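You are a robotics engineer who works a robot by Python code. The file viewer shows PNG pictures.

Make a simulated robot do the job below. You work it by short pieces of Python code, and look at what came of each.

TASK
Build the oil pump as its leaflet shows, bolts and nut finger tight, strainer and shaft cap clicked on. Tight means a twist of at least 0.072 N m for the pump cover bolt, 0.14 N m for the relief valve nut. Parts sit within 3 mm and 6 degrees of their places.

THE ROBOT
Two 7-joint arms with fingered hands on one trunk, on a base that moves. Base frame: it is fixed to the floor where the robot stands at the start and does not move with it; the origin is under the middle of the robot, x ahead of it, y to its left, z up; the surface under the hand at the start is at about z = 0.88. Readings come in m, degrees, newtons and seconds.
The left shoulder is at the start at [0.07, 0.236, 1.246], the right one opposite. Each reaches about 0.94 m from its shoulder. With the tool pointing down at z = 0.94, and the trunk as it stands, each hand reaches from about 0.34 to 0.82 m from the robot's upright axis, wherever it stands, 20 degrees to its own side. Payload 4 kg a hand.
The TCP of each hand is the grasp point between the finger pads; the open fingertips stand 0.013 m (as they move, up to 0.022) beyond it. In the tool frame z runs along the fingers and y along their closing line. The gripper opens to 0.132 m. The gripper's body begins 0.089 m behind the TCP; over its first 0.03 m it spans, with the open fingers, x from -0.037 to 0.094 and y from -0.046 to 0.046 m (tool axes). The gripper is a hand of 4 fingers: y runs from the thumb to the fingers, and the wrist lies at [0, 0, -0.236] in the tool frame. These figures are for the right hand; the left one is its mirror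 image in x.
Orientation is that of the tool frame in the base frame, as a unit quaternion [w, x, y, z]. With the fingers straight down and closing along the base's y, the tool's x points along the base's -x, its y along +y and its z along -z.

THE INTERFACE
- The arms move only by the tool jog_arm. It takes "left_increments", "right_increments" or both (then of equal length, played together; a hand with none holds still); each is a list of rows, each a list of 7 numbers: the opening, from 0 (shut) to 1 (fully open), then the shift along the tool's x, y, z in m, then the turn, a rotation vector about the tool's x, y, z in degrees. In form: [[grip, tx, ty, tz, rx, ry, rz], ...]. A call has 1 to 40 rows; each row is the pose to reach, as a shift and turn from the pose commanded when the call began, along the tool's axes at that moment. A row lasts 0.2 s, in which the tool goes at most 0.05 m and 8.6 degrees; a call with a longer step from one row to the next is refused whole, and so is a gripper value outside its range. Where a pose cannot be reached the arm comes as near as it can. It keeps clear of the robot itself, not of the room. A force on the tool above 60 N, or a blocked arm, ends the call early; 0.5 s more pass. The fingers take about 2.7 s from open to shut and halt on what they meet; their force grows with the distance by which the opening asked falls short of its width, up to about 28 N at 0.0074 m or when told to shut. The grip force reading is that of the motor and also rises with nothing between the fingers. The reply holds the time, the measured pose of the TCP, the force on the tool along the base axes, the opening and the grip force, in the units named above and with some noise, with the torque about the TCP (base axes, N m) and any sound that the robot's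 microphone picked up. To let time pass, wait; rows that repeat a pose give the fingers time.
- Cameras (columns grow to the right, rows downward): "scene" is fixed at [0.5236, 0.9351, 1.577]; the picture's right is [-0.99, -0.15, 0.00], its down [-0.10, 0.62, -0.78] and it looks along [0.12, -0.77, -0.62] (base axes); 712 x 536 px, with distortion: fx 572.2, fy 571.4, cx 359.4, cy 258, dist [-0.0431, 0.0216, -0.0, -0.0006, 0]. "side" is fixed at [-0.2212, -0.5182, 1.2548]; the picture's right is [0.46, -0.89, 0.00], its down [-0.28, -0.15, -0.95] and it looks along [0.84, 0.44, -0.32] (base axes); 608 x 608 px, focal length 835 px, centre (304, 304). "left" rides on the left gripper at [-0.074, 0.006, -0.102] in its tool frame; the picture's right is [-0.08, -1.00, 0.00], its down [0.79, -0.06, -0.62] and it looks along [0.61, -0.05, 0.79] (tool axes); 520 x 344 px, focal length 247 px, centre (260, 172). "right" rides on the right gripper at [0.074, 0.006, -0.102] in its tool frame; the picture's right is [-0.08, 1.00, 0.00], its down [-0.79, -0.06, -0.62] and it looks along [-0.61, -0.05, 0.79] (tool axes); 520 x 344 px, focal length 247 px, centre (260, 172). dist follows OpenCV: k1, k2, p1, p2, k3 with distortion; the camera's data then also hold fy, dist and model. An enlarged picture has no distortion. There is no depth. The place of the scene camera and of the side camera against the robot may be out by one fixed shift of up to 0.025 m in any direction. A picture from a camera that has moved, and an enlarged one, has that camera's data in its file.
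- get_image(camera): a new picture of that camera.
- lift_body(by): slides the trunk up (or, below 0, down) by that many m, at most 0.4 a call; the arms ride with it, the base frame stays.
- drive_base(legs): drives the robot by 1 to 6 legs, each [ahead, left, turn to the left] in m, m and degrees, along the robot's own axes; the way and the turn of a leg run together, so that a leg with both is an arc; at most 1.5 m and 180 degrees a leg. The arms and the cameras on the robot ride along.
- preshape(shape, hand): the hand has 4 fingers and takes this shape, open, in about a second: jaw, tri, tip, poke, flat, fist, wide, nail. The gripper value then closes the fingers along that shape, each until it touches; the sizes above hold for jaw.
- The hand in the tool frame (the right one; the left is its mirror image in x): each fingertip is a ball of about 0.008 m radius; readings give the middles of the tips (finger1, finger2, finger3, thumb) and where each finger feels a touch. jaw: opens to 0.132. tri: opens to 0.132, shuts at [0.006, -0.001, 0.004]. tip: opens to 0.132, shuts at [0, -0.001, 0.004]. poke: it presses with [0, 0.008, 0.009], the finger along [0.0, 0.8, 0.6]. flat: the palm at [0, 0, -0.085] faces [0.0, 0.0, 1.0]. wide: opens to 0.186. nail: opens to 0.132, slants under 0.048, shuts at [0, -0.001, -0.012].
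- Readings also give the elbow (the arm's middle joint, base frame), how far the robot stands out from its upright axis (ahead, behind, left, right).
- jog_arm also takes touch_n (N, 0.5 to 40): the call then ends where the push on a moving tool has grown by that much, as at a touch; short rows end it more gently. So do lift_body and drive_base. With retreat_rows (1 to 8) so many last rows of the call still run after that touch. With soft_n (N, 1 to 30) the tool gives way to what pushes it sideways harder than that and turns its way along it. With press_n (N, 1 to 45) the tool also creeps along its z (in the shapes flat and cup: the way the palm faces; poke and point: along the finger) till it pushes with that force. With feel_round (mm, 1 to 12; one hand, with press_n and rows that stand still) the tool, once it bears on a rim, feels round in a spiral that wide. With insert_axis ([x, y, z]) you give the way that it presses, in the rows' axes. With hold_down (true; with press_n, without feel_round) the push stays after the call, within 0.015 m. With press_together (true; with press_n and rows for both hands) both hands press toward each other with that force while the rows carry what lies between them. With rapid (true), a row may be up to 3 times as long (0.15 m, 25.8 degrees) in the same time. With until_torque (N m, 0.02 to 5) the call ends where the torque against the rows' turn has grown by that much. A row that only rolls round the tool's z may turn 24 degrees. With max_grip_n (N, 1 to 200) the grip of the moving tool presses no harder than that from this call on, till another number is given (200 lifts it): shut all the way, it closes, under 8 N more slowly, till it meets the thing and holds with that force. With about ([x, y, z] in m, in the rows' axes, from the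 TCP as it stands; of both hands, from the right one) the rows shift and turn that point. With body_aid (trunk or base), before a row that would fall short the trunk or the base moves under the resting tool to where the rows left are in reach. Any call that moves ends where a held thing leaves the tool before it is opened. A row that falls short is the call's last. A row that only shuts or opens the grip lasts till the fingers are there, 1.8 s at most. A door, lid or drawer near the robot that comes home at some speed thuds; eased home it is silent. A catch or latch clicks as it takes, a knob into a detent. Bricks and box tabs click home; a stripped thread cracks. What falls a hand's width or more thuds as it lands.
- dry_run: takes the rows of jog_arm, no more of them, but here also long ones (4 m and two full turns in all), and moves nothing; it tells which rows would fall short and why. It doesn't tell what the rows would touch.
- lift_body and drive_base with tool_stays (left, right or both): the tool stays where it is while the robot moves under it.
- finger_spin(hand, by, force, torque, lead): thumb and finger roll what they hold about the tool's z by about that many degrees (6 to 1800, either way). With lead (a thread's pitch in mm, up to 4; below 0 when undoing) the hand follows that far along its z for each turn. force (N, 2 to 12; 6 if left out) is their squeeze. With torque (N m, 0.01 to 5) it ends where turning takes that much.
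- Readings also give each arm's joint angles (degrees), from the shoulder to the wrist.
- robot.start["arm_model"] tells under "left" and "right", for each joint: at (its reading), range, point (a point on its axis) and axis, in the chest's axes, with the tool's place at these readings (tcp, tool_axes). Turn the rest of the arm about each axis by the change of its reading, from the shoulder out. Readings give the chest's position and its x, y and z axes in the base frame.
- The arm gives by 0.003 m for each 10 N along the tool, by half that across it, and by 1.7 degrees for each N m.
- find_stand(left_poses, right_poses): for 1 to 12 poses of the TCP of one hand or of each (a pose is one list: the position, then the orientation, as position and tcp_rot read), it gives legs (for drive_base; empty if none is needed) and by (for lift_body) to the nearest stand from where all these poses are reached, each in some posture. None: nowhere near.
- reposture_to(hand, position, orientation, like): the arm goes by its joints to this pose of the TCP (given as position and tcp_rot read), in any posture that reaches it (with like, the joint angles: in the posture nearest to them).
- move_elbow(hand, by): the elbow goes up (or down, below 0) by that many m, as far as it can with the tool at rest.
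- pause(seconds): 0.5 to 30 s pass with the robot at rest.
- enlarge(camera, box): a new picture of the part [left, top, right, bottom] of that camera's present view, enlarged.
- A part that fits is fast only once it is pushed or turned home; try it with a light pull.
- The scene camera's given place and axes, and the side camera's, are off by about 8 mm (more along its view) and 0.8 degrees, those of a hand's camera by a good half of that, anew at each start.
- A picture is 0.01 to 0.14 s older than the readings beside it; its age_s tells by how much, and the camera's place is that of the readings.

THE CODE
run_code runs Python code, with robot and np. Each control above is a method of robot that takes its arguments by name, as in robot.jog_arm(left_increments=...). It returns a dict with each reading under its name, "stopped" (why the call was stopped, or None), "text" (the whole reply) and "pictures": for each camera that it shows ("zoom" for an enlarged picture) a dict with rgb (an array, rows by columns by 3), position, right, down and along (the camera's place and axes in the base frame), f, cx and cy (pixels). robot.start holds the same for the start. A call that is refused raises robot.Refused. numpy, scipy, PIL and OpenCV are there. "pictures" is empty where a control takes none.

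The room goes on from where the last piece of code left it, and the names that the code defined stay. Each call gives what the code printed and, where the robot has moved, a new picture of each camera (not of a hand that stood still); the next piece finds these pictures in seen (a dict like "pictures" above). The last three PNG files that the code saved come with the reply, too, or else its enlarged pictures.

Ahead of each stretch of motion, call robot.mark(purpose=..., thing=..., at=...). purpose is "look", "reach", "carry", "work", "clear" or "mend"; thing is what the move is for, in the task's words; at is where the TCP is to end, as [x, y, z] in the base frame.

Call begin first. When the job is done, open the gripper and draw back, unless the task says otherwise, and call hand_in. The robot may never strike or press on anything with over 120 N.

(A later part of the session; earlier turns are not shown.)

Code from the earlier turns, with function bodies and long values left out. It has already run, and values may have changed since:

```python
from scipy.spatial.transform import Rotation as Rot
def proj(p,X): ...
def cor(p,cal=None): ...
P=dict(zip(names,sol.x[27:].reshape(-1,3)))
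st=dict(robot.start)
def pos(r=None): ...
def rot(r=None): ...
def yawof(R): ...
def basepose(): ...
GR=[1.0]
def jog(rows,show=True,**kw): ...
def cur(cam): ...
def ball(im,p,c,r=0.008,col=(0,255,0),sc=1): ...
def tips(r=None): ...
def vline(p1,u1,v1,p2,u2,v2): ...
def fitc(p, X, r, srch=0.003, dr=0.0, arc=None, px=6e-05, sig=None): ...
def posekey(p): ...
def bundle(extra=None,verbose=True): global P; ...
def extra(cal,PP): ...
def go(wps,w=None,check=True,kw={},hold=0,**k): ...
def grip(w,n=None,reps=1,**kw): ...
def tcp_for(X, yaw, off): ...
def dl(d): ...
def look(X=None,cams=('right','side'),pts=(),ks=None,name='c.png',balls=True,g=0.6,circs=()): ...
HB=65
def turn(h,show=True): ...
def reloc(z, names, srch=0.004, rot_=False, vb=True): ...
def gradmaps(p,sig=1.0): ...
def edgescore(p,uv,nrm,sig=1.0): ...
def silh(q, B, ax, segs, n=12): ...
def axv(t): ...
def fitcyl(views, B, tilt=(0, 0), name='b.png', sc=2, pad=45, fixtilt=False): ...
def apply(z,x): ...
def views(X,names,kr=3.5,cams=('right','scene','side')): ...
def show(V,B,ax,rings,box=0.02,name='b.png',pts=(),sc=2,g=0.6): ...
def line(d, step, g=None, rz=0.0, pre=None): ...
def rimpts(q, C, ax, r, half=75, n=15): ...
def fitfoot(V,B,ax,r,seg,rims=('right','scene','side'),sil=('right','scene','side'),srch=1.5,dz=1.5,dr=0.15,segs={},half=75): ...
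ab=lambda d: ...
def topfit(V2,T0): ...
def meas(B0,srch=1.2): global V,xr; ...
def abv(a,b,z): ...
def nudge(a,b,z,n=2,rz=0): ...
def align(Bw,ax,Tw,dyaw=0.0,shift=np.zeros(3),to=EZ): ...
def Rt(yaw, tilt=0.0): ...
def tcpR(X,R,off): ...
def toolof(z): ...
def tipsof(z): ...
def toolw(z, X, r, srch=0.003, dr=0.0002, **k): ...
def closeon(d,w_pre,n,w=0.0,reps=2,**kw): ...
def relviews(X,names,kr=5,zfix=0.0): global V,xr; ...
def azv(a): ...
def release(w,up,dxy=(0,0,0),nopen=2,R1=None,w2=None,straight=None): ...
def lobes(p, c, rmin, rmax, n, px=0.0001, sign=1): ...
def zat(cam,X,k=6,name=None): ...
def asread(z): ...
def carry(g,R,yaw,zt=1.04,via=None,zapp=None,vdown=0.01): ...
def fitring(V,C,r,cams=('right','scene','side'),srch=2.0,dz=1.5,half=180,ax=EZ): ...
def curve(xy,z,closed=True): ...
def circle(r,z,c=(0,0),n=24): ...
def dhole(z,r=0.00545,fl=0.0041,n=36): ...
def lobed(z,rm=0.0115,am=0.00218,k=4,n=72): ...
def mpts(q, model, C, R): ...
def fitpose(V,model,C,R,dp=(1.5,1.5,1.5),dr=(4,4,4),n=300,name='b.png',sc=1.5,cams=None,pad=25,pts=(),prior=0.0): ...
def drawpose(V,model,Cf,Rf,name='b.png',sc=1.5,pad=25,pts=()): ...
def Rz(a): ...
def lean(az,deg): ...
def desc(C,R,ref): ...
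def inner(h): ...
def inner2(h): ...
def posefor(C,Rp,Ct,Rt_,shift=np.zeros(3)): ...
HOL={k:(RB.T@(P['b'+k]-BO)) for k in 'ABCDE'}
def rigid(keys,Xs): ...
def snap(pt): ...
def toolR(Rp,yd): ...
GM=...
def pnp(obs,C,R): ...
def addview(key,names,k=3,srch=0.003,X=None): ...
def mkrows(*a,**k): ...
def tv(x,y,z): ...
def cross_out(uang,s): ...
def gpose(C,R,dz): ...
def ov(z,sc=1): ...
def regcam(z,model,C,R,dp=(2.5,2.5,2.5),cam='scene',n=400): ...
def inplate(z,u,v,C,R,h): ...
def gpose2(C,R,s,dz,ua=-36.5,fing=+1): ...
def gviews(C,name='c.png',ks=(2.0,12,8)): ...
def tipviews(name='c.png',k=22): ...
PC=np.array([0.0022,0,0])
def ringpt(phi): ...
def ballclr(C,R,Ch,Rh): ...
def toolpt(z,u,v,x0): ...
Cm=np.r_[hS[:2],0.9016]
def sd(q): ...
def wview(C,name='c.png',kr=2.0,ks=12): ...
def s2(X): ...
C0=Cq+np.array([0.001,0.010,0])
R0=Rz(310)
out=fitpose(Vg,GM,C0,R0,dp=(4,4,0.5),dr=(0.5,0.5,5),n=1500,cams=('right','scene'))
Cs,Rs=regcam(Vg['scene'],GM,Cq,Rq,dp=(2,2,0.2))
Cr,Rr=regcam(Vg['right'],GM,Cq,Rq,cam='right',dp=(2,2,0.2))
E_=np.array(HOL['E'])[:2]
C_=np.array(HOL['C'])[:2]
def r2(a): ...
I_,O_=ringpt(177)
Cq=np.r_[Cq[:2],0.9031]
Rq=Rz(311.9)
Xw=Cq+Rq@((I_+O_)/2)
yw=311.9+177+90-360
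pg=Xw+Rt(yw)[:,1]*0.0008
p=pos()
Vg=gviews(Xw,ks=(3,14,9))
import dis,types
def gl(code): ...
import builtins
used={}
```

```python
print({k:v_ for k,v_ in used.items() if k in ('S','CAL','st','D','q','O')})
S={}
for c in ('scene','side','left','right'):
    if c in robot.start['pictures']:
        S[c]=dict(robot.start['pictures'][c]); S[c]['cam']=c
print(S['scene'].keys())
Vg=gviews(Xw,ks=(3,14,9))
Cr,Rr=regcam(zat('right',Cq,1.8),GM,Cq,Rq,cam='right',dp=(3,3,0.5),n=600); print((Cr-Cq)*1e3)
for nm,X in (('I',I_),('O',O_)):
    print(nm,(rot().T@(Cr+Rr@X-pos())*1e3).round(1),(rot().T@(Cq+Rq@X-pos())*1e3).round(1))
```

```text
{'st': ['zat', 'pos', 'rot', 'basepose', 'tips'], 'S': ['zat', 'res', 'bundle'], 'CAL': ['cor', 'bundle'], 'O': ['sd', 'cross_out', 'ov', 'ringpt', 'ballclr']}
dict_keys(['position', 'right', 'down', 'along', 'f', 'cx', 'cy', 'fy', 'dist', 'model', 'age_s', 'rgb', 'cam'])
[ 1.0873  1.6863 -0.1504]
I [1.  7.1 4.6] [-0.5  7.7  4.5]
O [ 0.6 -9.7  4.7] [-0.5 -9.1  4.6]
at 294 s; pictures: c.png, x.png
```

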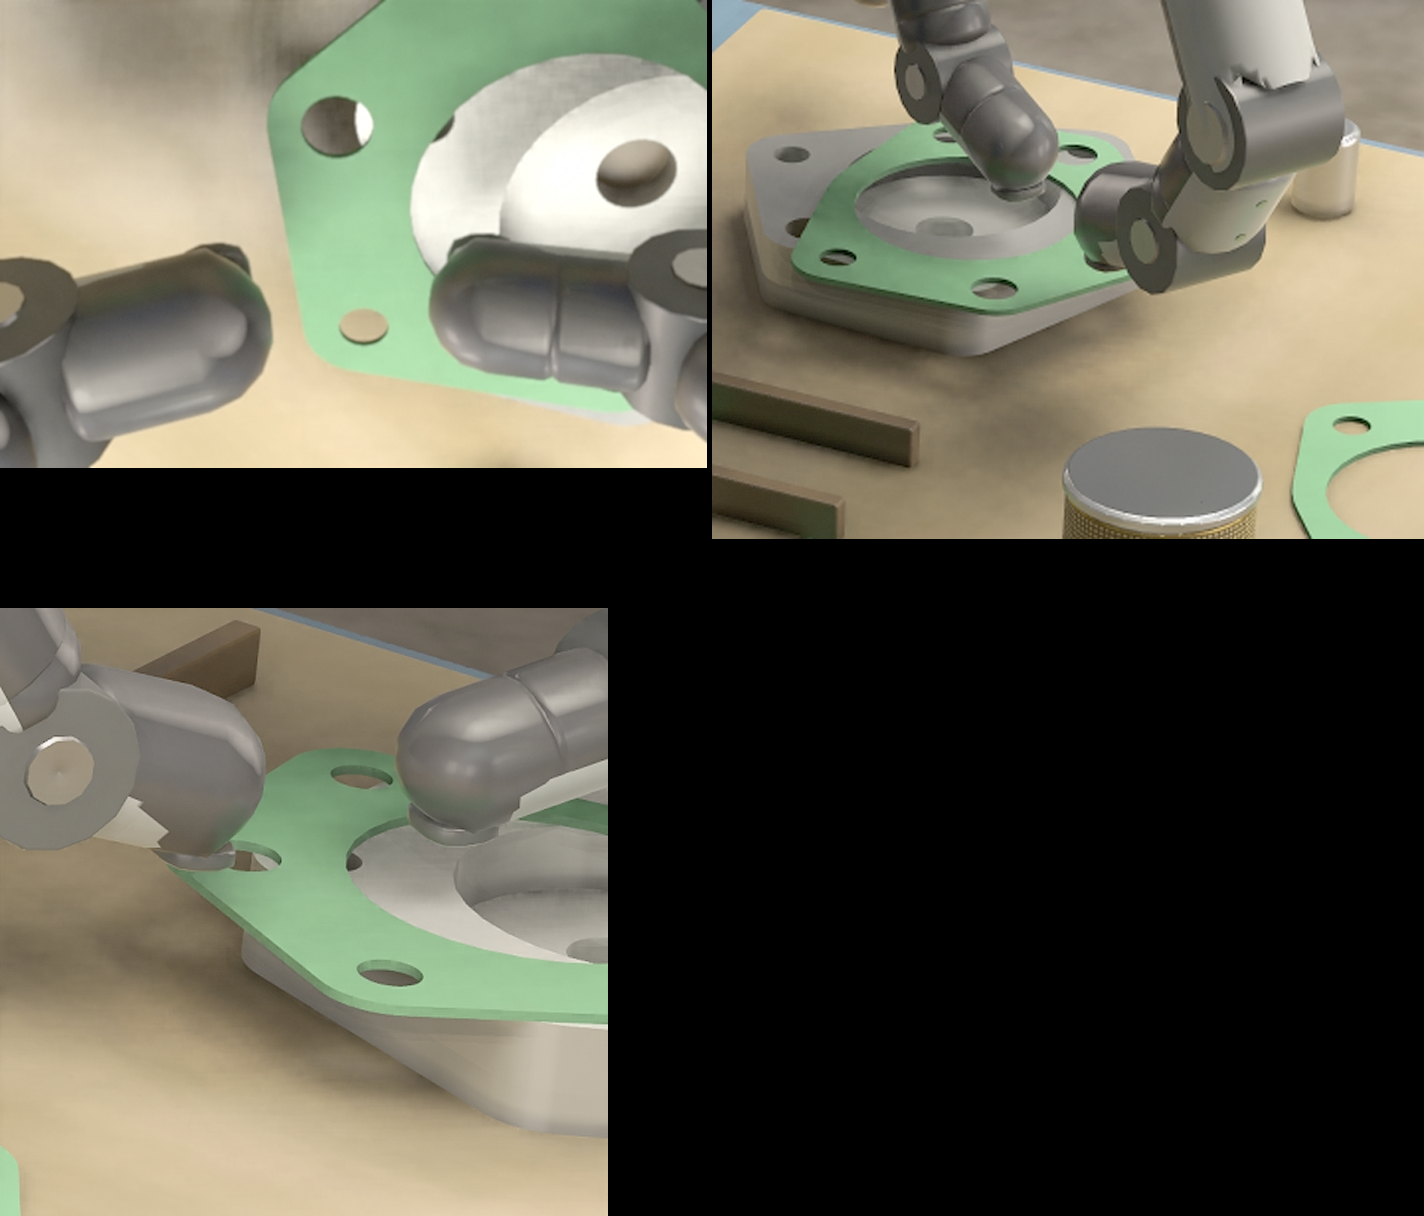

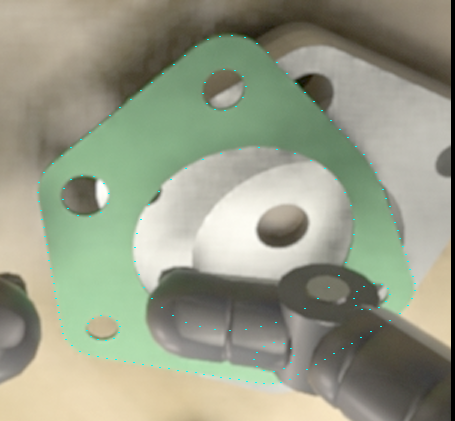

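```python
g=GR[0]
robot.mark(purpose="reach",thing="gasket",at=list(map(float,pos()+tv(0.6,0,9.5))))
r=jog([[g,0.0006,0,z_,0,0,0] for z_ in (0.003,0.006,0.008,0.0095,0.011,0.0125)],touch_n=2)
r=jog([[g,0,0,0,0,0,0]]*2,press_n=3)
print(st['right_fingertips'],st.get('right_touch'))
Vg=gviews(Xw,ks=(3,14,9))
```

```text
t 295.6 p [ 0.6034 -0.3884  0.8983] yaw -141.2 tilt [-0.01  0.36] F [0.5, 0.4, 1.6] w 0.0181 gf 0.1 | stop: stopped in row 6 (right hand): the force on the tool changed by as much as was asked; the commanded pose now lies on the row's line, as far along as the tool got
    ['right_touch: [-, [0.0, 0.0162, -0.003], -, -]', "right joints allow a turn about the tool's z of: [360.0, -40.0]", "stopped in row 6 (right hand): the force on the tool changed by as much as was asked; the commanded pose now lies on the row's line, as far along as the tool got"]
t 296.4 p [ 0.6031 -0.3883  0.8984] yaw -141.2 tilt [-0.04  0.47] F [0.7, -0.4, 1.4] w 0.0182 gf 0.1 | stop: None
    ['left_mean force: [0.14, 0.01, -0.34]', 'right_mean force: [1.12, 0.14, 1.8]', 'right_touch: [-, [-0.0004, 0.0162, -0.0032], -, -]', "right joints allow a turn about the tool's z of: [360.0, -40.0]"]
[[0.0225, 0.1015, -0.0109], [0.0, 0.0164, -0.012], [-0.0224, 0.0996, -0.0092], [0.0001, -0.0196, -0.0135]] [None, [-0.0004, 0.0162, -0.0032], None, None]
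at 296 s; pictures: scene, right, side, c.png
```

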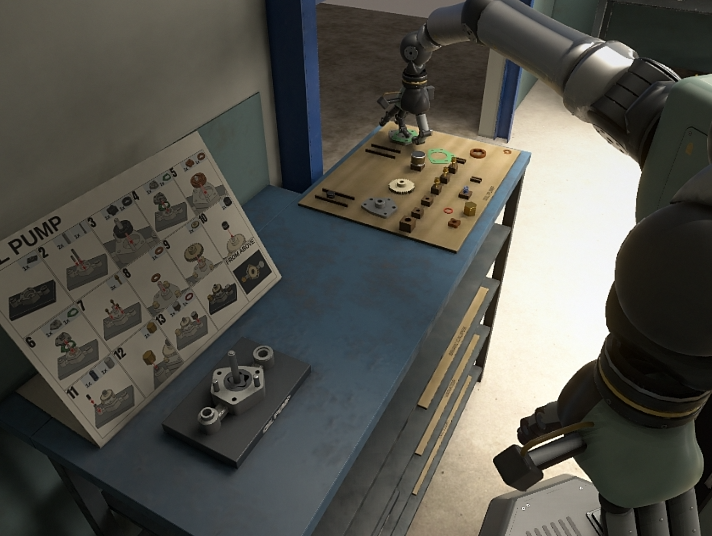

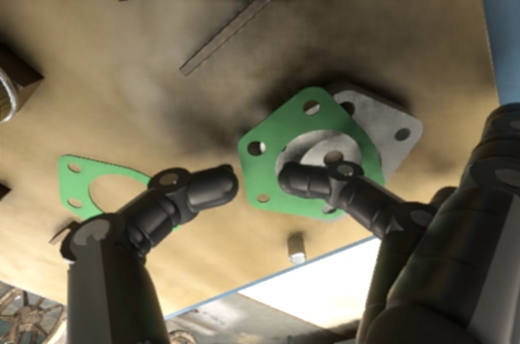

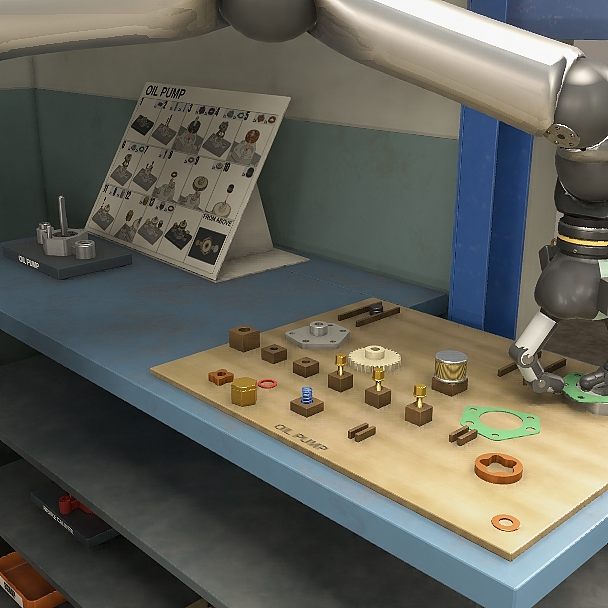

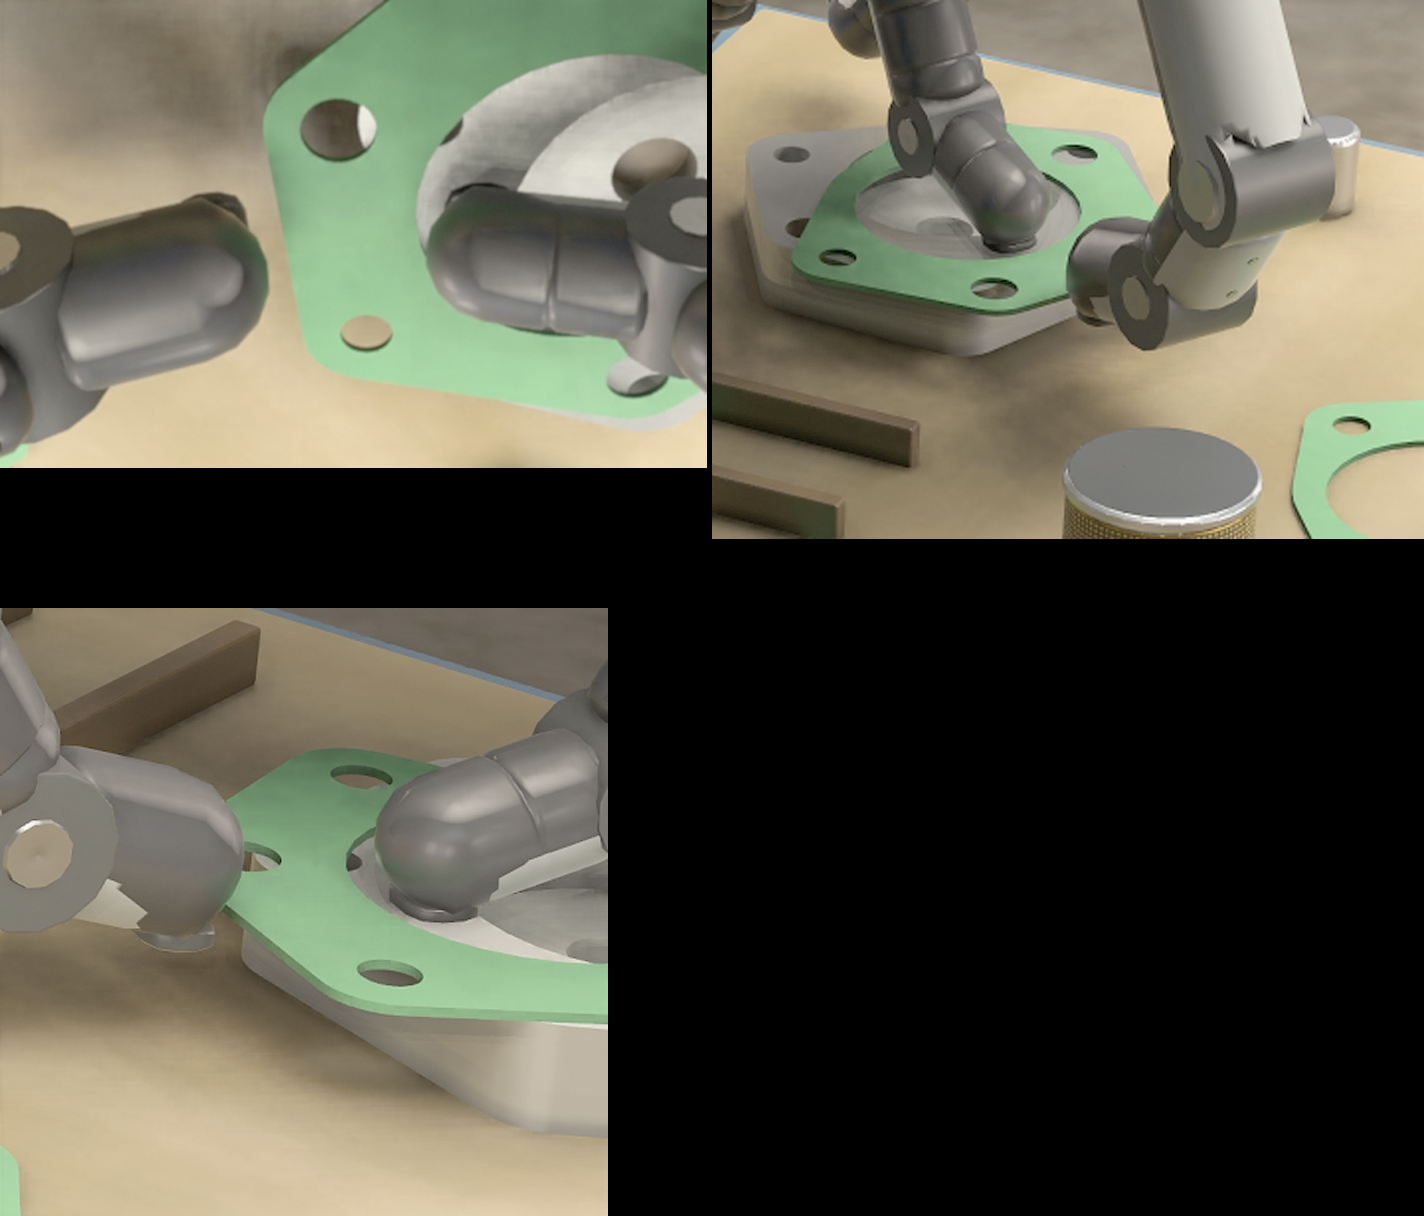

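```python
t=tips(); pz=cor(Vg['side'])
a_=proj(pz,np.r_[t[1][:2],0.9016]); b_=proj(pz,np.r_[t[3][:2],0.9016]); print(a_,b_,b_-a_,proj(pz,np.r_[t[3][:2],0.9006])-b_)
```

```text
[433.6915 299.6632] [138.1665 324.7584] [-295.525    25.0952] [-0.8865  8.1555]
at 296 s; pictures: none, as the robot has not moved
```

```python
import inspect
print(pos(),yawof(rot()) if True else '',GR, st.get('right_touch'), st['right_grip_width'])
```

```text
[ 0.6031 -0.3883  0.8984] -141.2080471879499 [0.13636363636363635] [None, [-0.0004, 0.0162, -0.0032], None, None] 0.0182
at 296 s; pictures: none, as the robot has not moved
```

```python
robot.mark(purpose='reach',thing='gasket',at=[float(v) for v in pos()])
r=jog([[0.003/0.132,0,0,0,0,0,0]]*2,press_n=3,max_grip_n=4)
print(st.get('right_touch'),st['right_grip_width'])
V=gviews(np.array([0.6189,-0.4102,0.9031]))
```

```text
t 297.6 p [ 0.6029 -0.3883  0.8978] yaw -141.2 tilt [-0.04  0.47] F [0.0, -1.0, 2.3] w 0.0105 gf 3.8 | stop: None
    ['left_mean force: [0.03, -0.05, 0.07]', 'right_mean force: [0.07, -0.71, 2.01]', 'right_touch: [-, [0.0021, 0.0087, -0.0043], -, [0.0055, -0.0102, -0.0037]]', "right joints allow a turn about the tool's z of: [360.0, -40.0]"]
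[None, [0.0021, 0.0087, -0.0043], None, [0.0055, -0.0102, -0.0037]] 0.0105
at 298 s; pictures: scene, right, side, c.png
```

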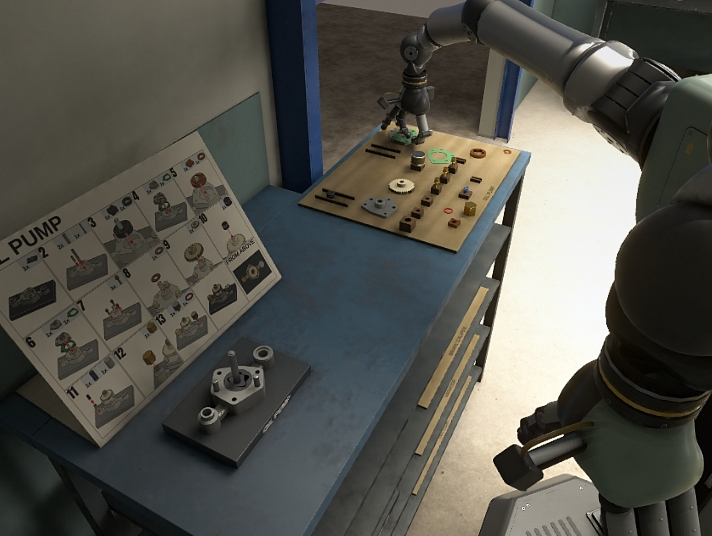

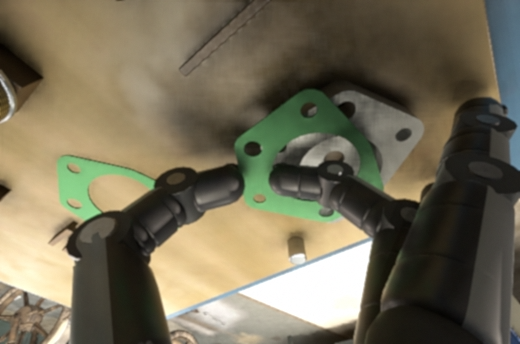

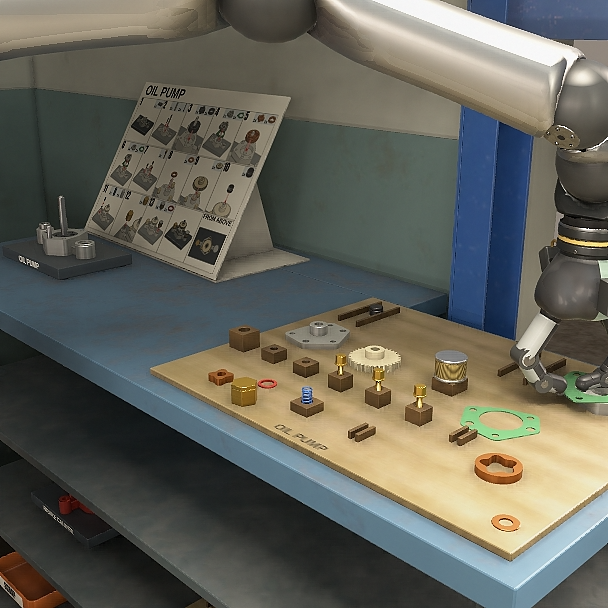

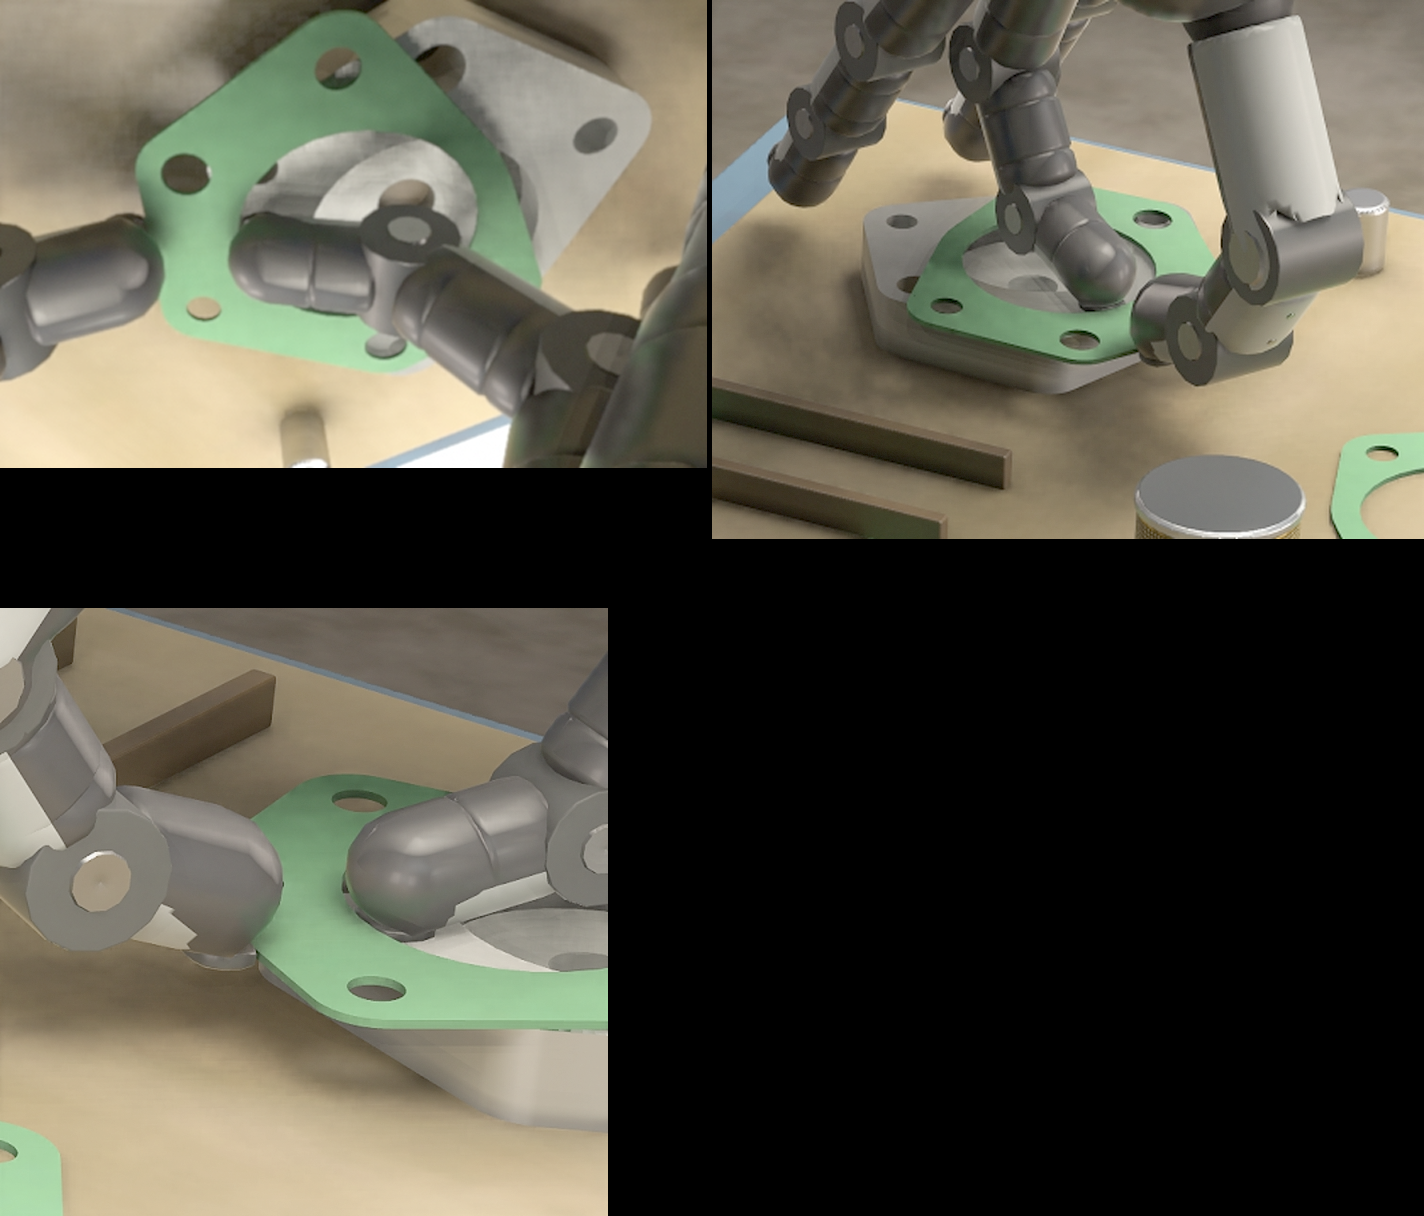

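```python
p0=pos()
robot.mark(purpose='carry',thing='gasket',at=[float(v) for v in p0+[0,0,0.022]])
rows=[[GR[0]]+dl([0,0,z*1e-3])+[0,0,0] for z in (1,2,3.5,6,10,15,20,22)]
r=jog(rows,max_grip_n=2)
print(st.get('right_touch'),st['right_grip_width'])
Cg=np.array([0.6189,-0.4102,0.9031])+pos()-p0
V=gviews(Cg)
```

```text
t 299.9 p [ 0.6032 -0.388   0.9186] yaw -141.2 tilt [-0.04  0.47] F [-0.1, 0.7, 0.0] w 0.01 gf 2.0 | stop: None
    ['right_touch: [-, [0.0031, 0.0073, -0.0037], -, [0.0068, -0.0105, -0.0046]]', "right joints allow a turn about the tool's z of: [360.0, -50.0]"]
[None, [0.0031, 0.0073, -0.0037], None, [0.0068, -0.0105, -0.0046]] 0.01
at 300 s; pictures: scene, right, side, c.png
```

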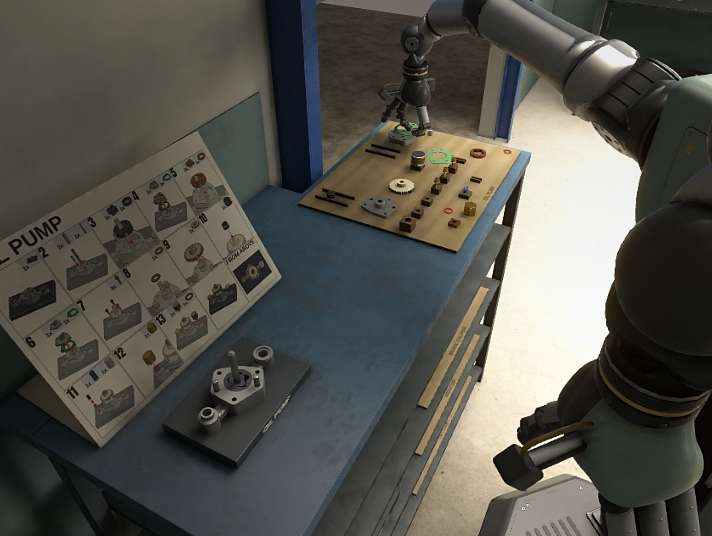

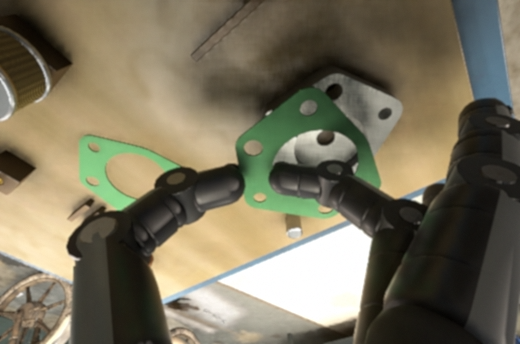

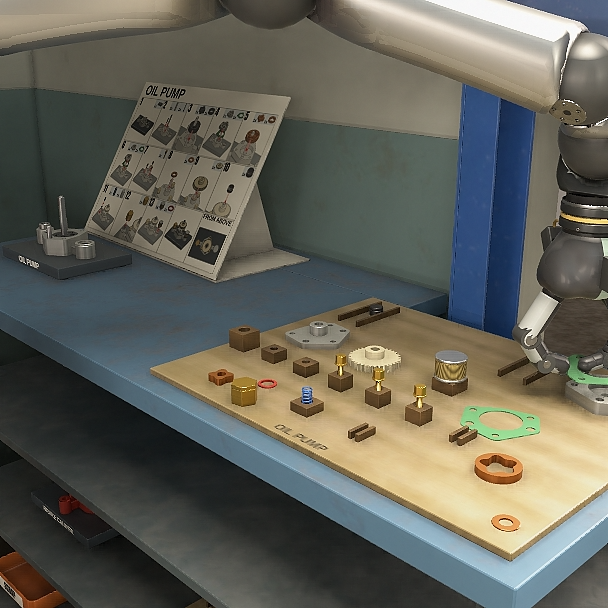

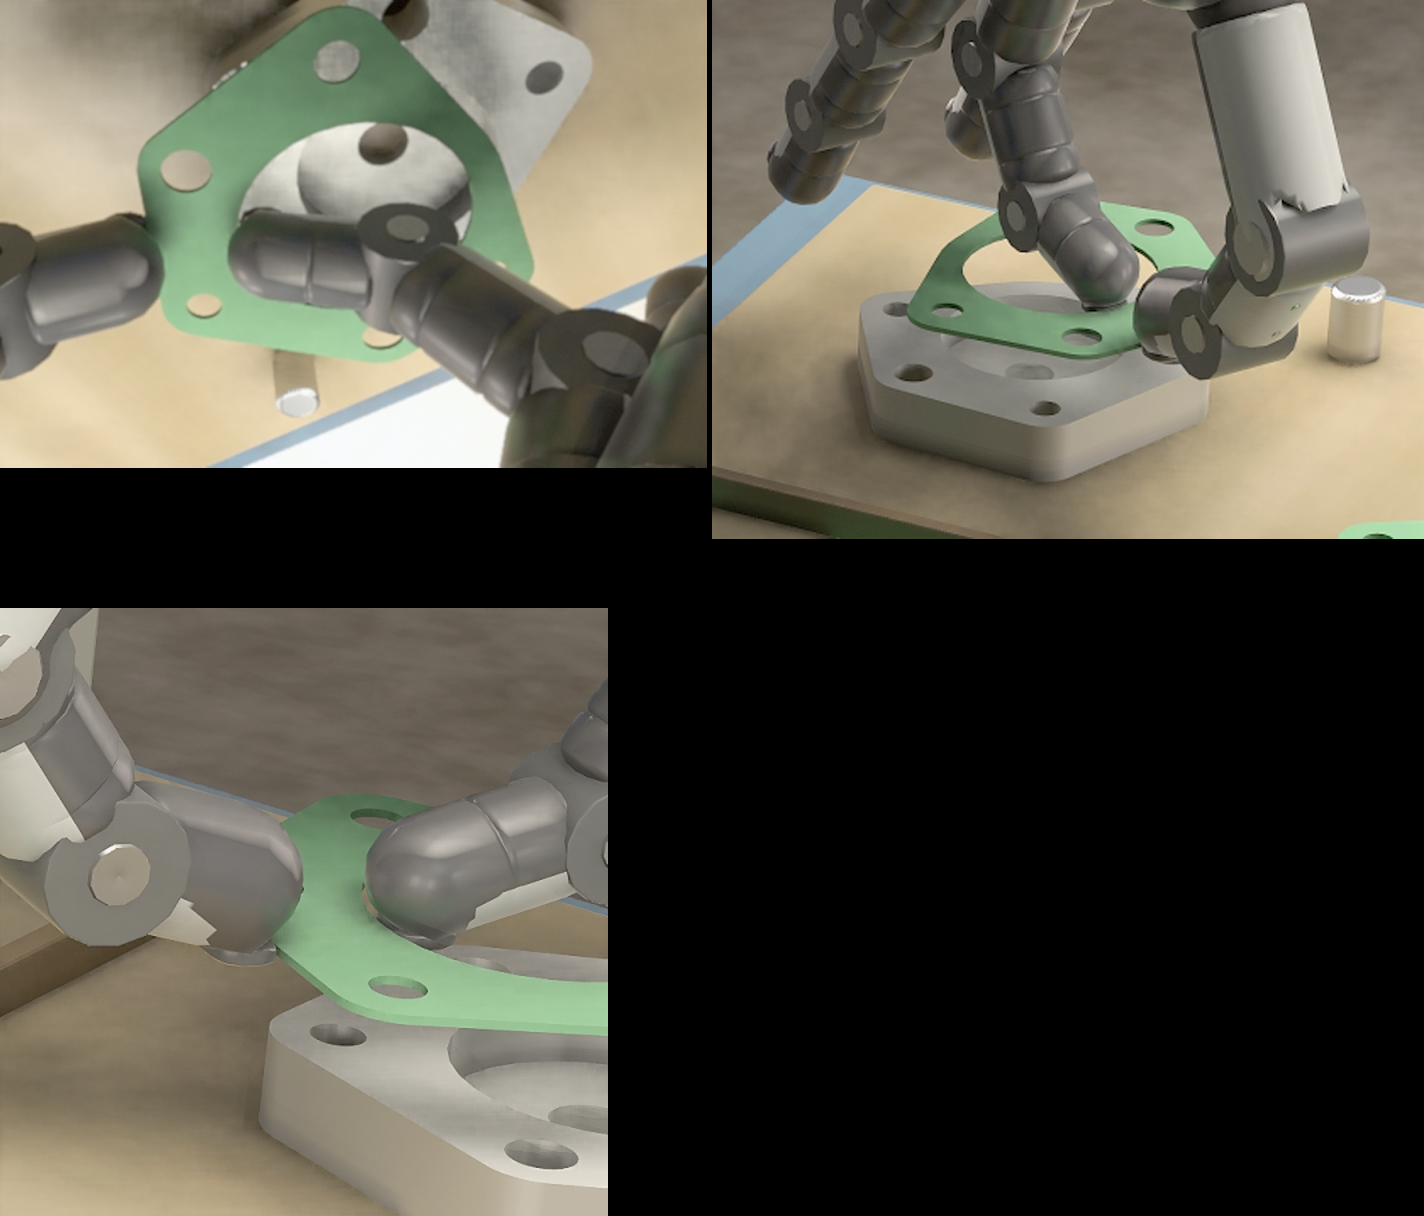

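```python
Cf,Rf=fitpose(V,GM,Cg,Rz(311.9),dp=(2,2,2),dr=(6,6,3),n=300)
desc(Cf,Rf,Cg)
Rtool=rot();pt=pos()
print('in tool',Rtool.T@(Cf-pt)*1e3, Rot.from_matrix(Rtool.T@Rf).as_euler('zyx',degrees=True))
for k in HOL: print(k,(Rtool.T@(Cf+Rf@np.r_[HOL[k][:2],0]*(1e-3 if np.abs(HOL[k]).max()>1 else 1)-pt)*1e3).round(1))
print(tips())
print(HOL,PC)
```

```text
at [-1.08  2.38 -0.24] lean 0.2 toward 76 turn 312.3
in tool [ 0.1917 24.8589 -5.2332] [-86.5308   0.4039 179.4975]
A [32.1 22.9 -5. ]
B [-14.1  53.7  -5.6]
C [-29.3  34.9  -5.5]
D [-17.6  -1.7  -5.1]
E [14.5 -2.  -4.9]
[[ 0.6806 -0.4477  0.9239]
 [ 0.6107 -0.3974  0.9286]
 [ 0.6447 -0.4764  0.9244]
 [ 0.5936 -0.3752  0.932 ]]
{'A': array([0.   , 0.032, 0.   ]), 'B': array([ 0.0279, -0.016 ,  0.    ]), 'C': array([ 0.0082, -0.0301,  0.    ]), 'D': array([-0.0276, -0.0161,  0.    ]), 'E': array([-0.026 ,  0.0159,  0.    ])} [0.0022 0.     0.    ]
at 300 s; pictures: b.png
```

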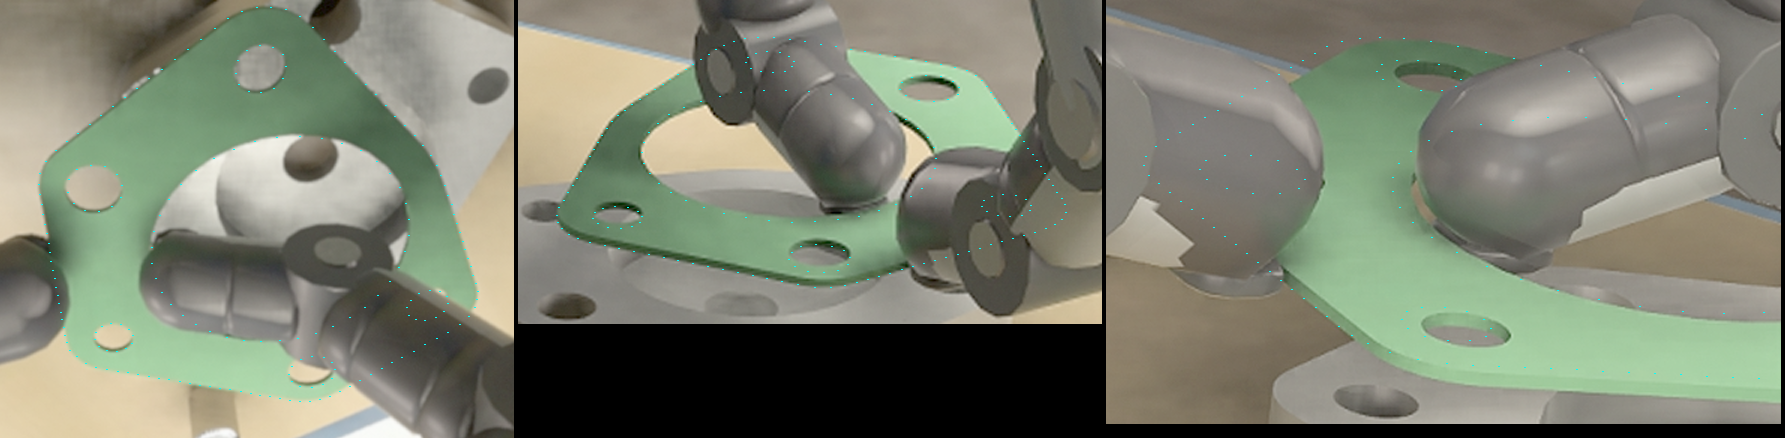

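```python
GT=(Rtool.T@(Cf-pt),Rtool.T@Rf)   # gasket pose in the tool
print({k:P[k].round(4) for k in ['bS','bE','bC','bD','bA','bB']})
Rg=Rt(128.2,4.0)
Et=GT[0]+GT[1]@HOL['E']
gE=np.r_[P['bE'][:2],1.000]
g=gE-Rg@Et-np.array([1.2,0.3,-0.5])*1e-3
print(g,Rg.T@(np.r_[P['bS'][:2],1.002]-g)*1e3)
robot.mark(purpose='carry',thing='gasket',at=[float(v) for v in g])
p=pos();b=basepose()[:2];rad=p[:2]-b
q=np.r_[b+rad/np.linalg.norm(rad)*0.63,0.985]
go([p+[0,0,0.05],q],acc=0.005,vmax=0.03,rnd=0.03,yaw=158.8,R1=Rt(158.8,2.0),rspan=(0.25,1))
print(st.get('right_touch'),st['right_grip_width'])
V=gviews(pos()+rot()@GT[0])
```

```text
{'bS': array([0.7865, 0.4492, 0.9146]), 'bE': array([0.81  , 0.4686, 0.9262]), 'bC': array([0.7554, 0.4512, 0.9262]), 'bD': array([0.7802, 0.4806, 0.9262]), 'bA': array([0.8167, 0.4388, 0.9262]), 'bB': array([0.7623, 0.428 , 0.9262])}
[0.7979 0.4783 0.9958] [15.7399 27.3355 -4.3459]
Traceback (most recent call last):
  File "code165", line 11, in <module>
    go([p+[0,0,0.05],q],acc=0.005,vmax=0.03,rnd=0.03,yaw=158.8,R1=Rt(158.8,2.0),rspan=(0.25,1))
    ~~^^^^^^^^^^^^^^^^^^^^^^^^^^^^^^^^^^^^^^^^^^^^^^^^^^^^^^^^^^^^^^^^^^^^^^^^^^^^^^^^^^^^^^^^^
  File "code30", line 5, in go
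    if not t.startswith('every row'): raise RuntimeError('DRY: '+t)
                                      ^^^^^^^^^^^^^^^^^^^^^^^^^^^^^
RuntimeError: DRY: right hand would fall short: row 15, 16, 17 (row 15: joint 1, 2 at its end (1 is at the shoulder); short by 0.007 m and 2.0 degrees; another posture of the arm reaches the last pose; with body_aid the robot looks for a place from which the rows are in reach)
right fingertips at the last pose, as now bent (base frame): [[0.439, -0.27, 0.993], [0.447, -0.185, 0.994], [0.396, -0.254, 0.993], [0.457, -0.158, 0.995]]
at 300 s; pictures: scene, side
```

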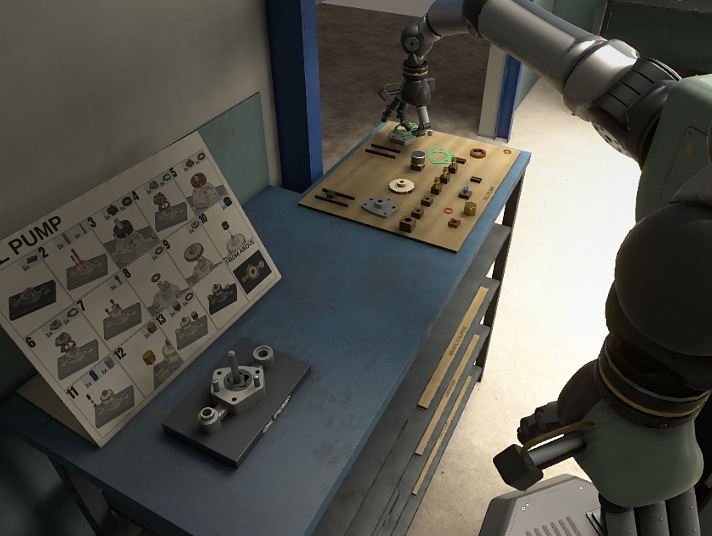

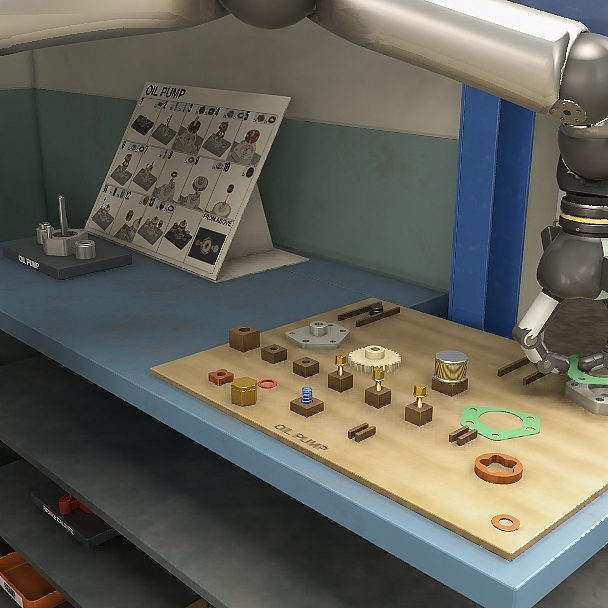

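```python
p=pos();b=basepose()[:2]
q=np.r_[b+azv(-43)[:2]*0.67,0.99]
go([p+[0,0,0.05],q],acc=0.005,vmax=0.03,rnd=0.03,yaw=150,R1=Rt(150,2.0),rspan=(0.25,1))
print(st.get('right_touch'),st['right_grip_width'])
V=gviews(pos()+rot()@GT[0])
```

```text
t 304.9 p [ 0.5744 -0.1167  0.9868] yaw 150.1 tilt [-1.2  -1.81] F [0.2, -0.2, 0.0] w 0.0098 gf 2.3 | stop: None
    ['right_touch: [-, [0.0022, 0.0071, -0.0032], -, [0.004, -0.0103, -0.0048]]', "right joints allow a turn about the tool's z of: [290.0, -60.0]"]
[None, [0.0022, 0.0071, -0.0032], None, [0.004, -0.0103, -0.0048]] 0.0098
at 305 s; pictures: scene, right, side, c.png
```

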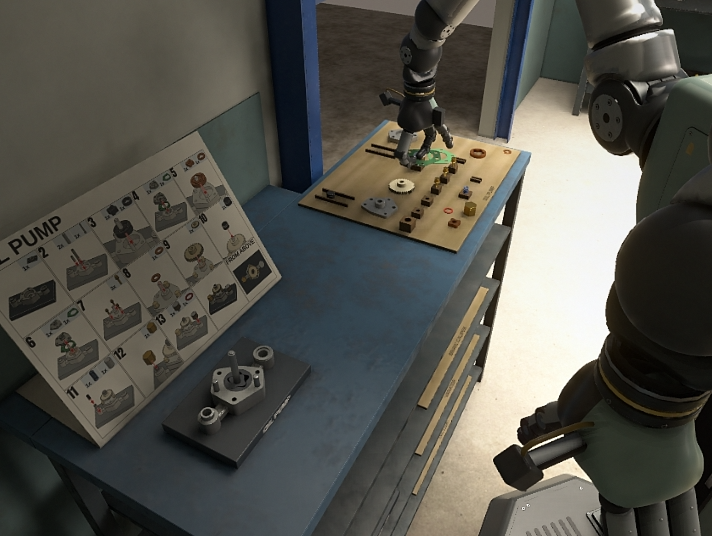

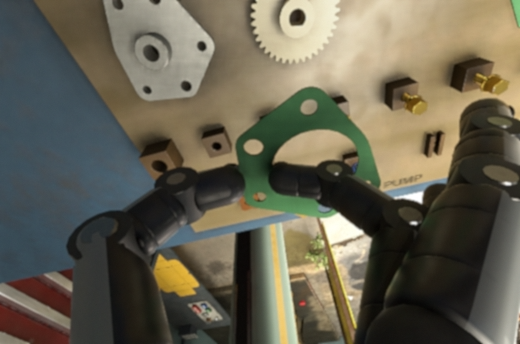

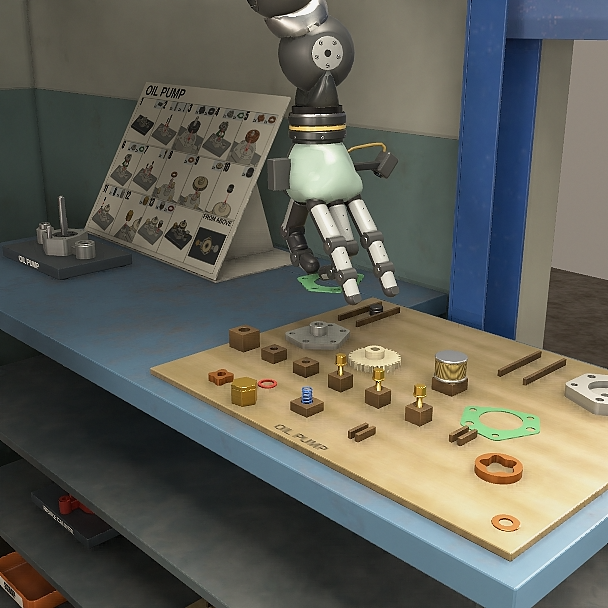

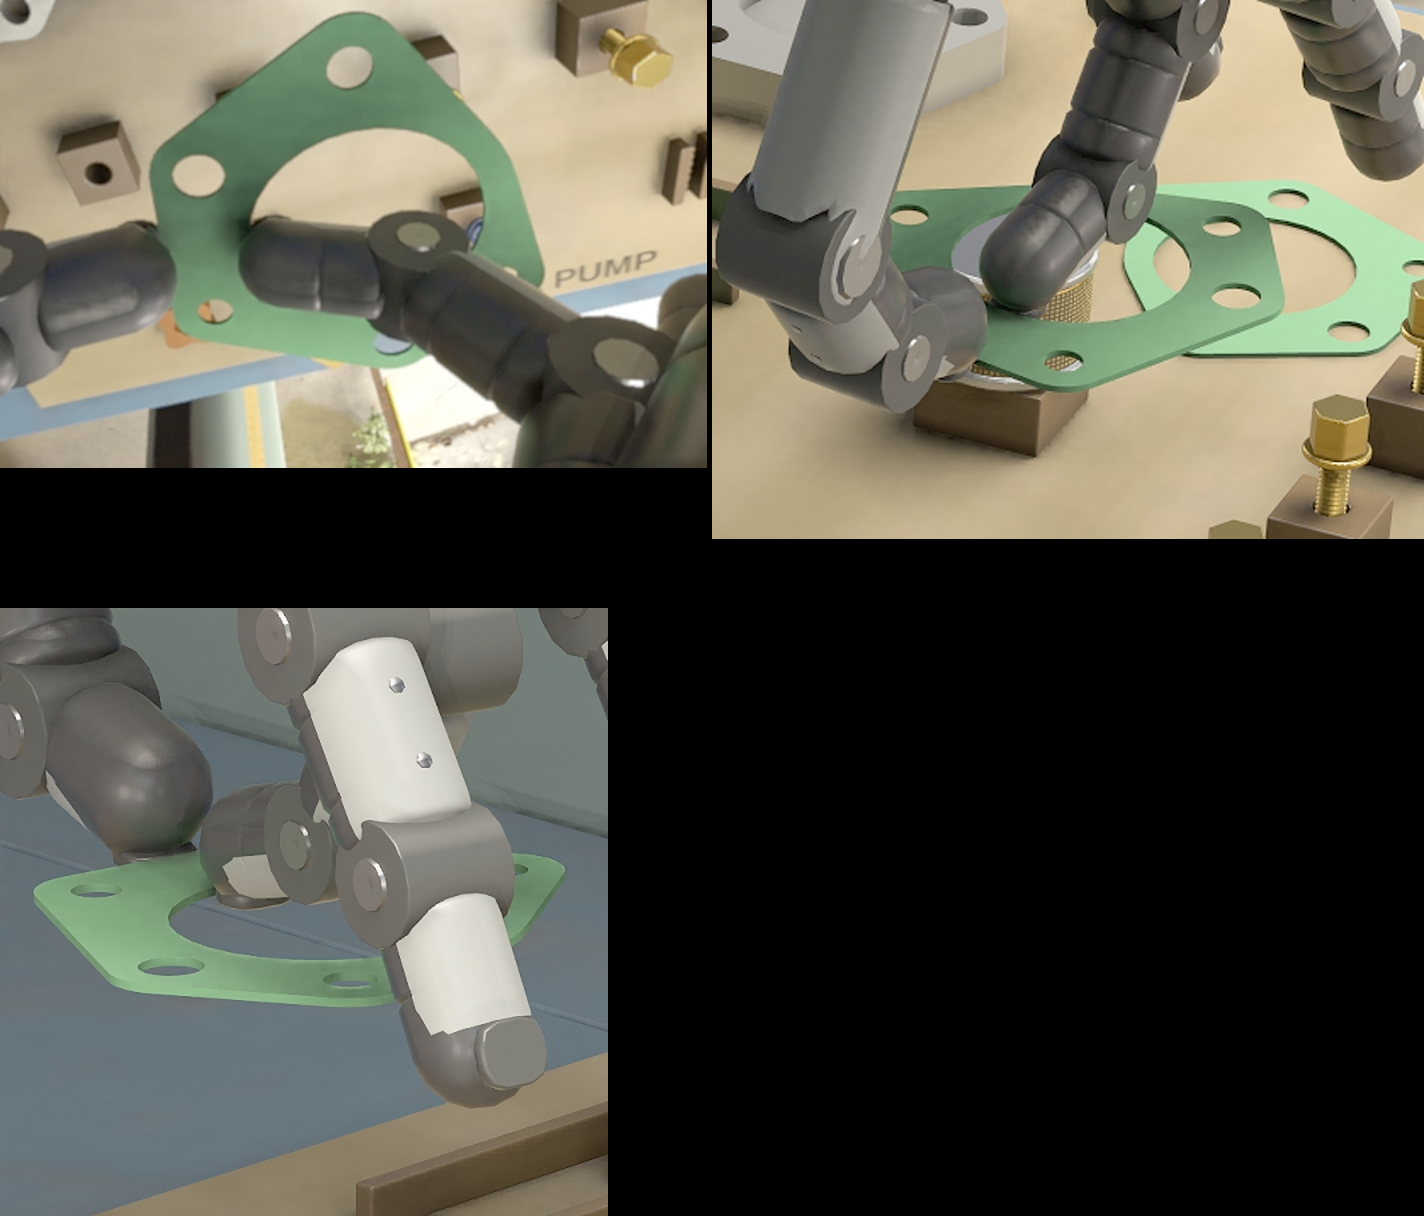

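```python
turn(HB)
p=pos();print(st.get('right_touch'),st['right_grip_width'])
g1=g+[0,0,0.002]
go([[(p[0]+g1[0])/2,(p[1]+g1[1])/2,1.012],[g1[0],g1[1],1.012],g1],acc=0.005,vmax=0.025,rnd=0.02,yaw=128.2,R1=Rg,rspan=(0,0.75))
print(st.get('right_touch'),st['right_grip_width'])
V=gviews(pos()+rot()@GT[0],ks=(2.0,6,8))
```

```text
t 307.2 p [0.7512 0.2818 0.9865] yaw -171.9 tilt [ 0.28 -2.28] F [-0.5, -0.1, -0.2] w 0.0098 gf 2.4 | stop: None
    ['right_touch: [-, [0.0025, 0.0075, -0.0034], -, [0.0038, -0.0103, -0.0035]]']
[None, [0.0025, 0.0075, -0.0034], None, [0.0038, -0.0103, -0.0035]] 0.0098
t 310.6 p [0.7989 0.4792 0.9995] yaw 128.2 tilt [-3.2  -2.14] F [-0.5, 0.4, 0.2] w 0.01 gf 2.2 | stop: None
    ['right_touch: [-, [0.0008, 0.0069, -0.0034], -, [0.0032, -0.0087, -0.0036]]', "right joints allow a turn about the tool's z of: [230.0, -140.0]"]
[None, [0.0008, 0.0069, -0.0034], None, [0.0032, -0.0087, -0.0036]] 0.01
at 311 s; pictures: scene, right, left, side, c.png
```

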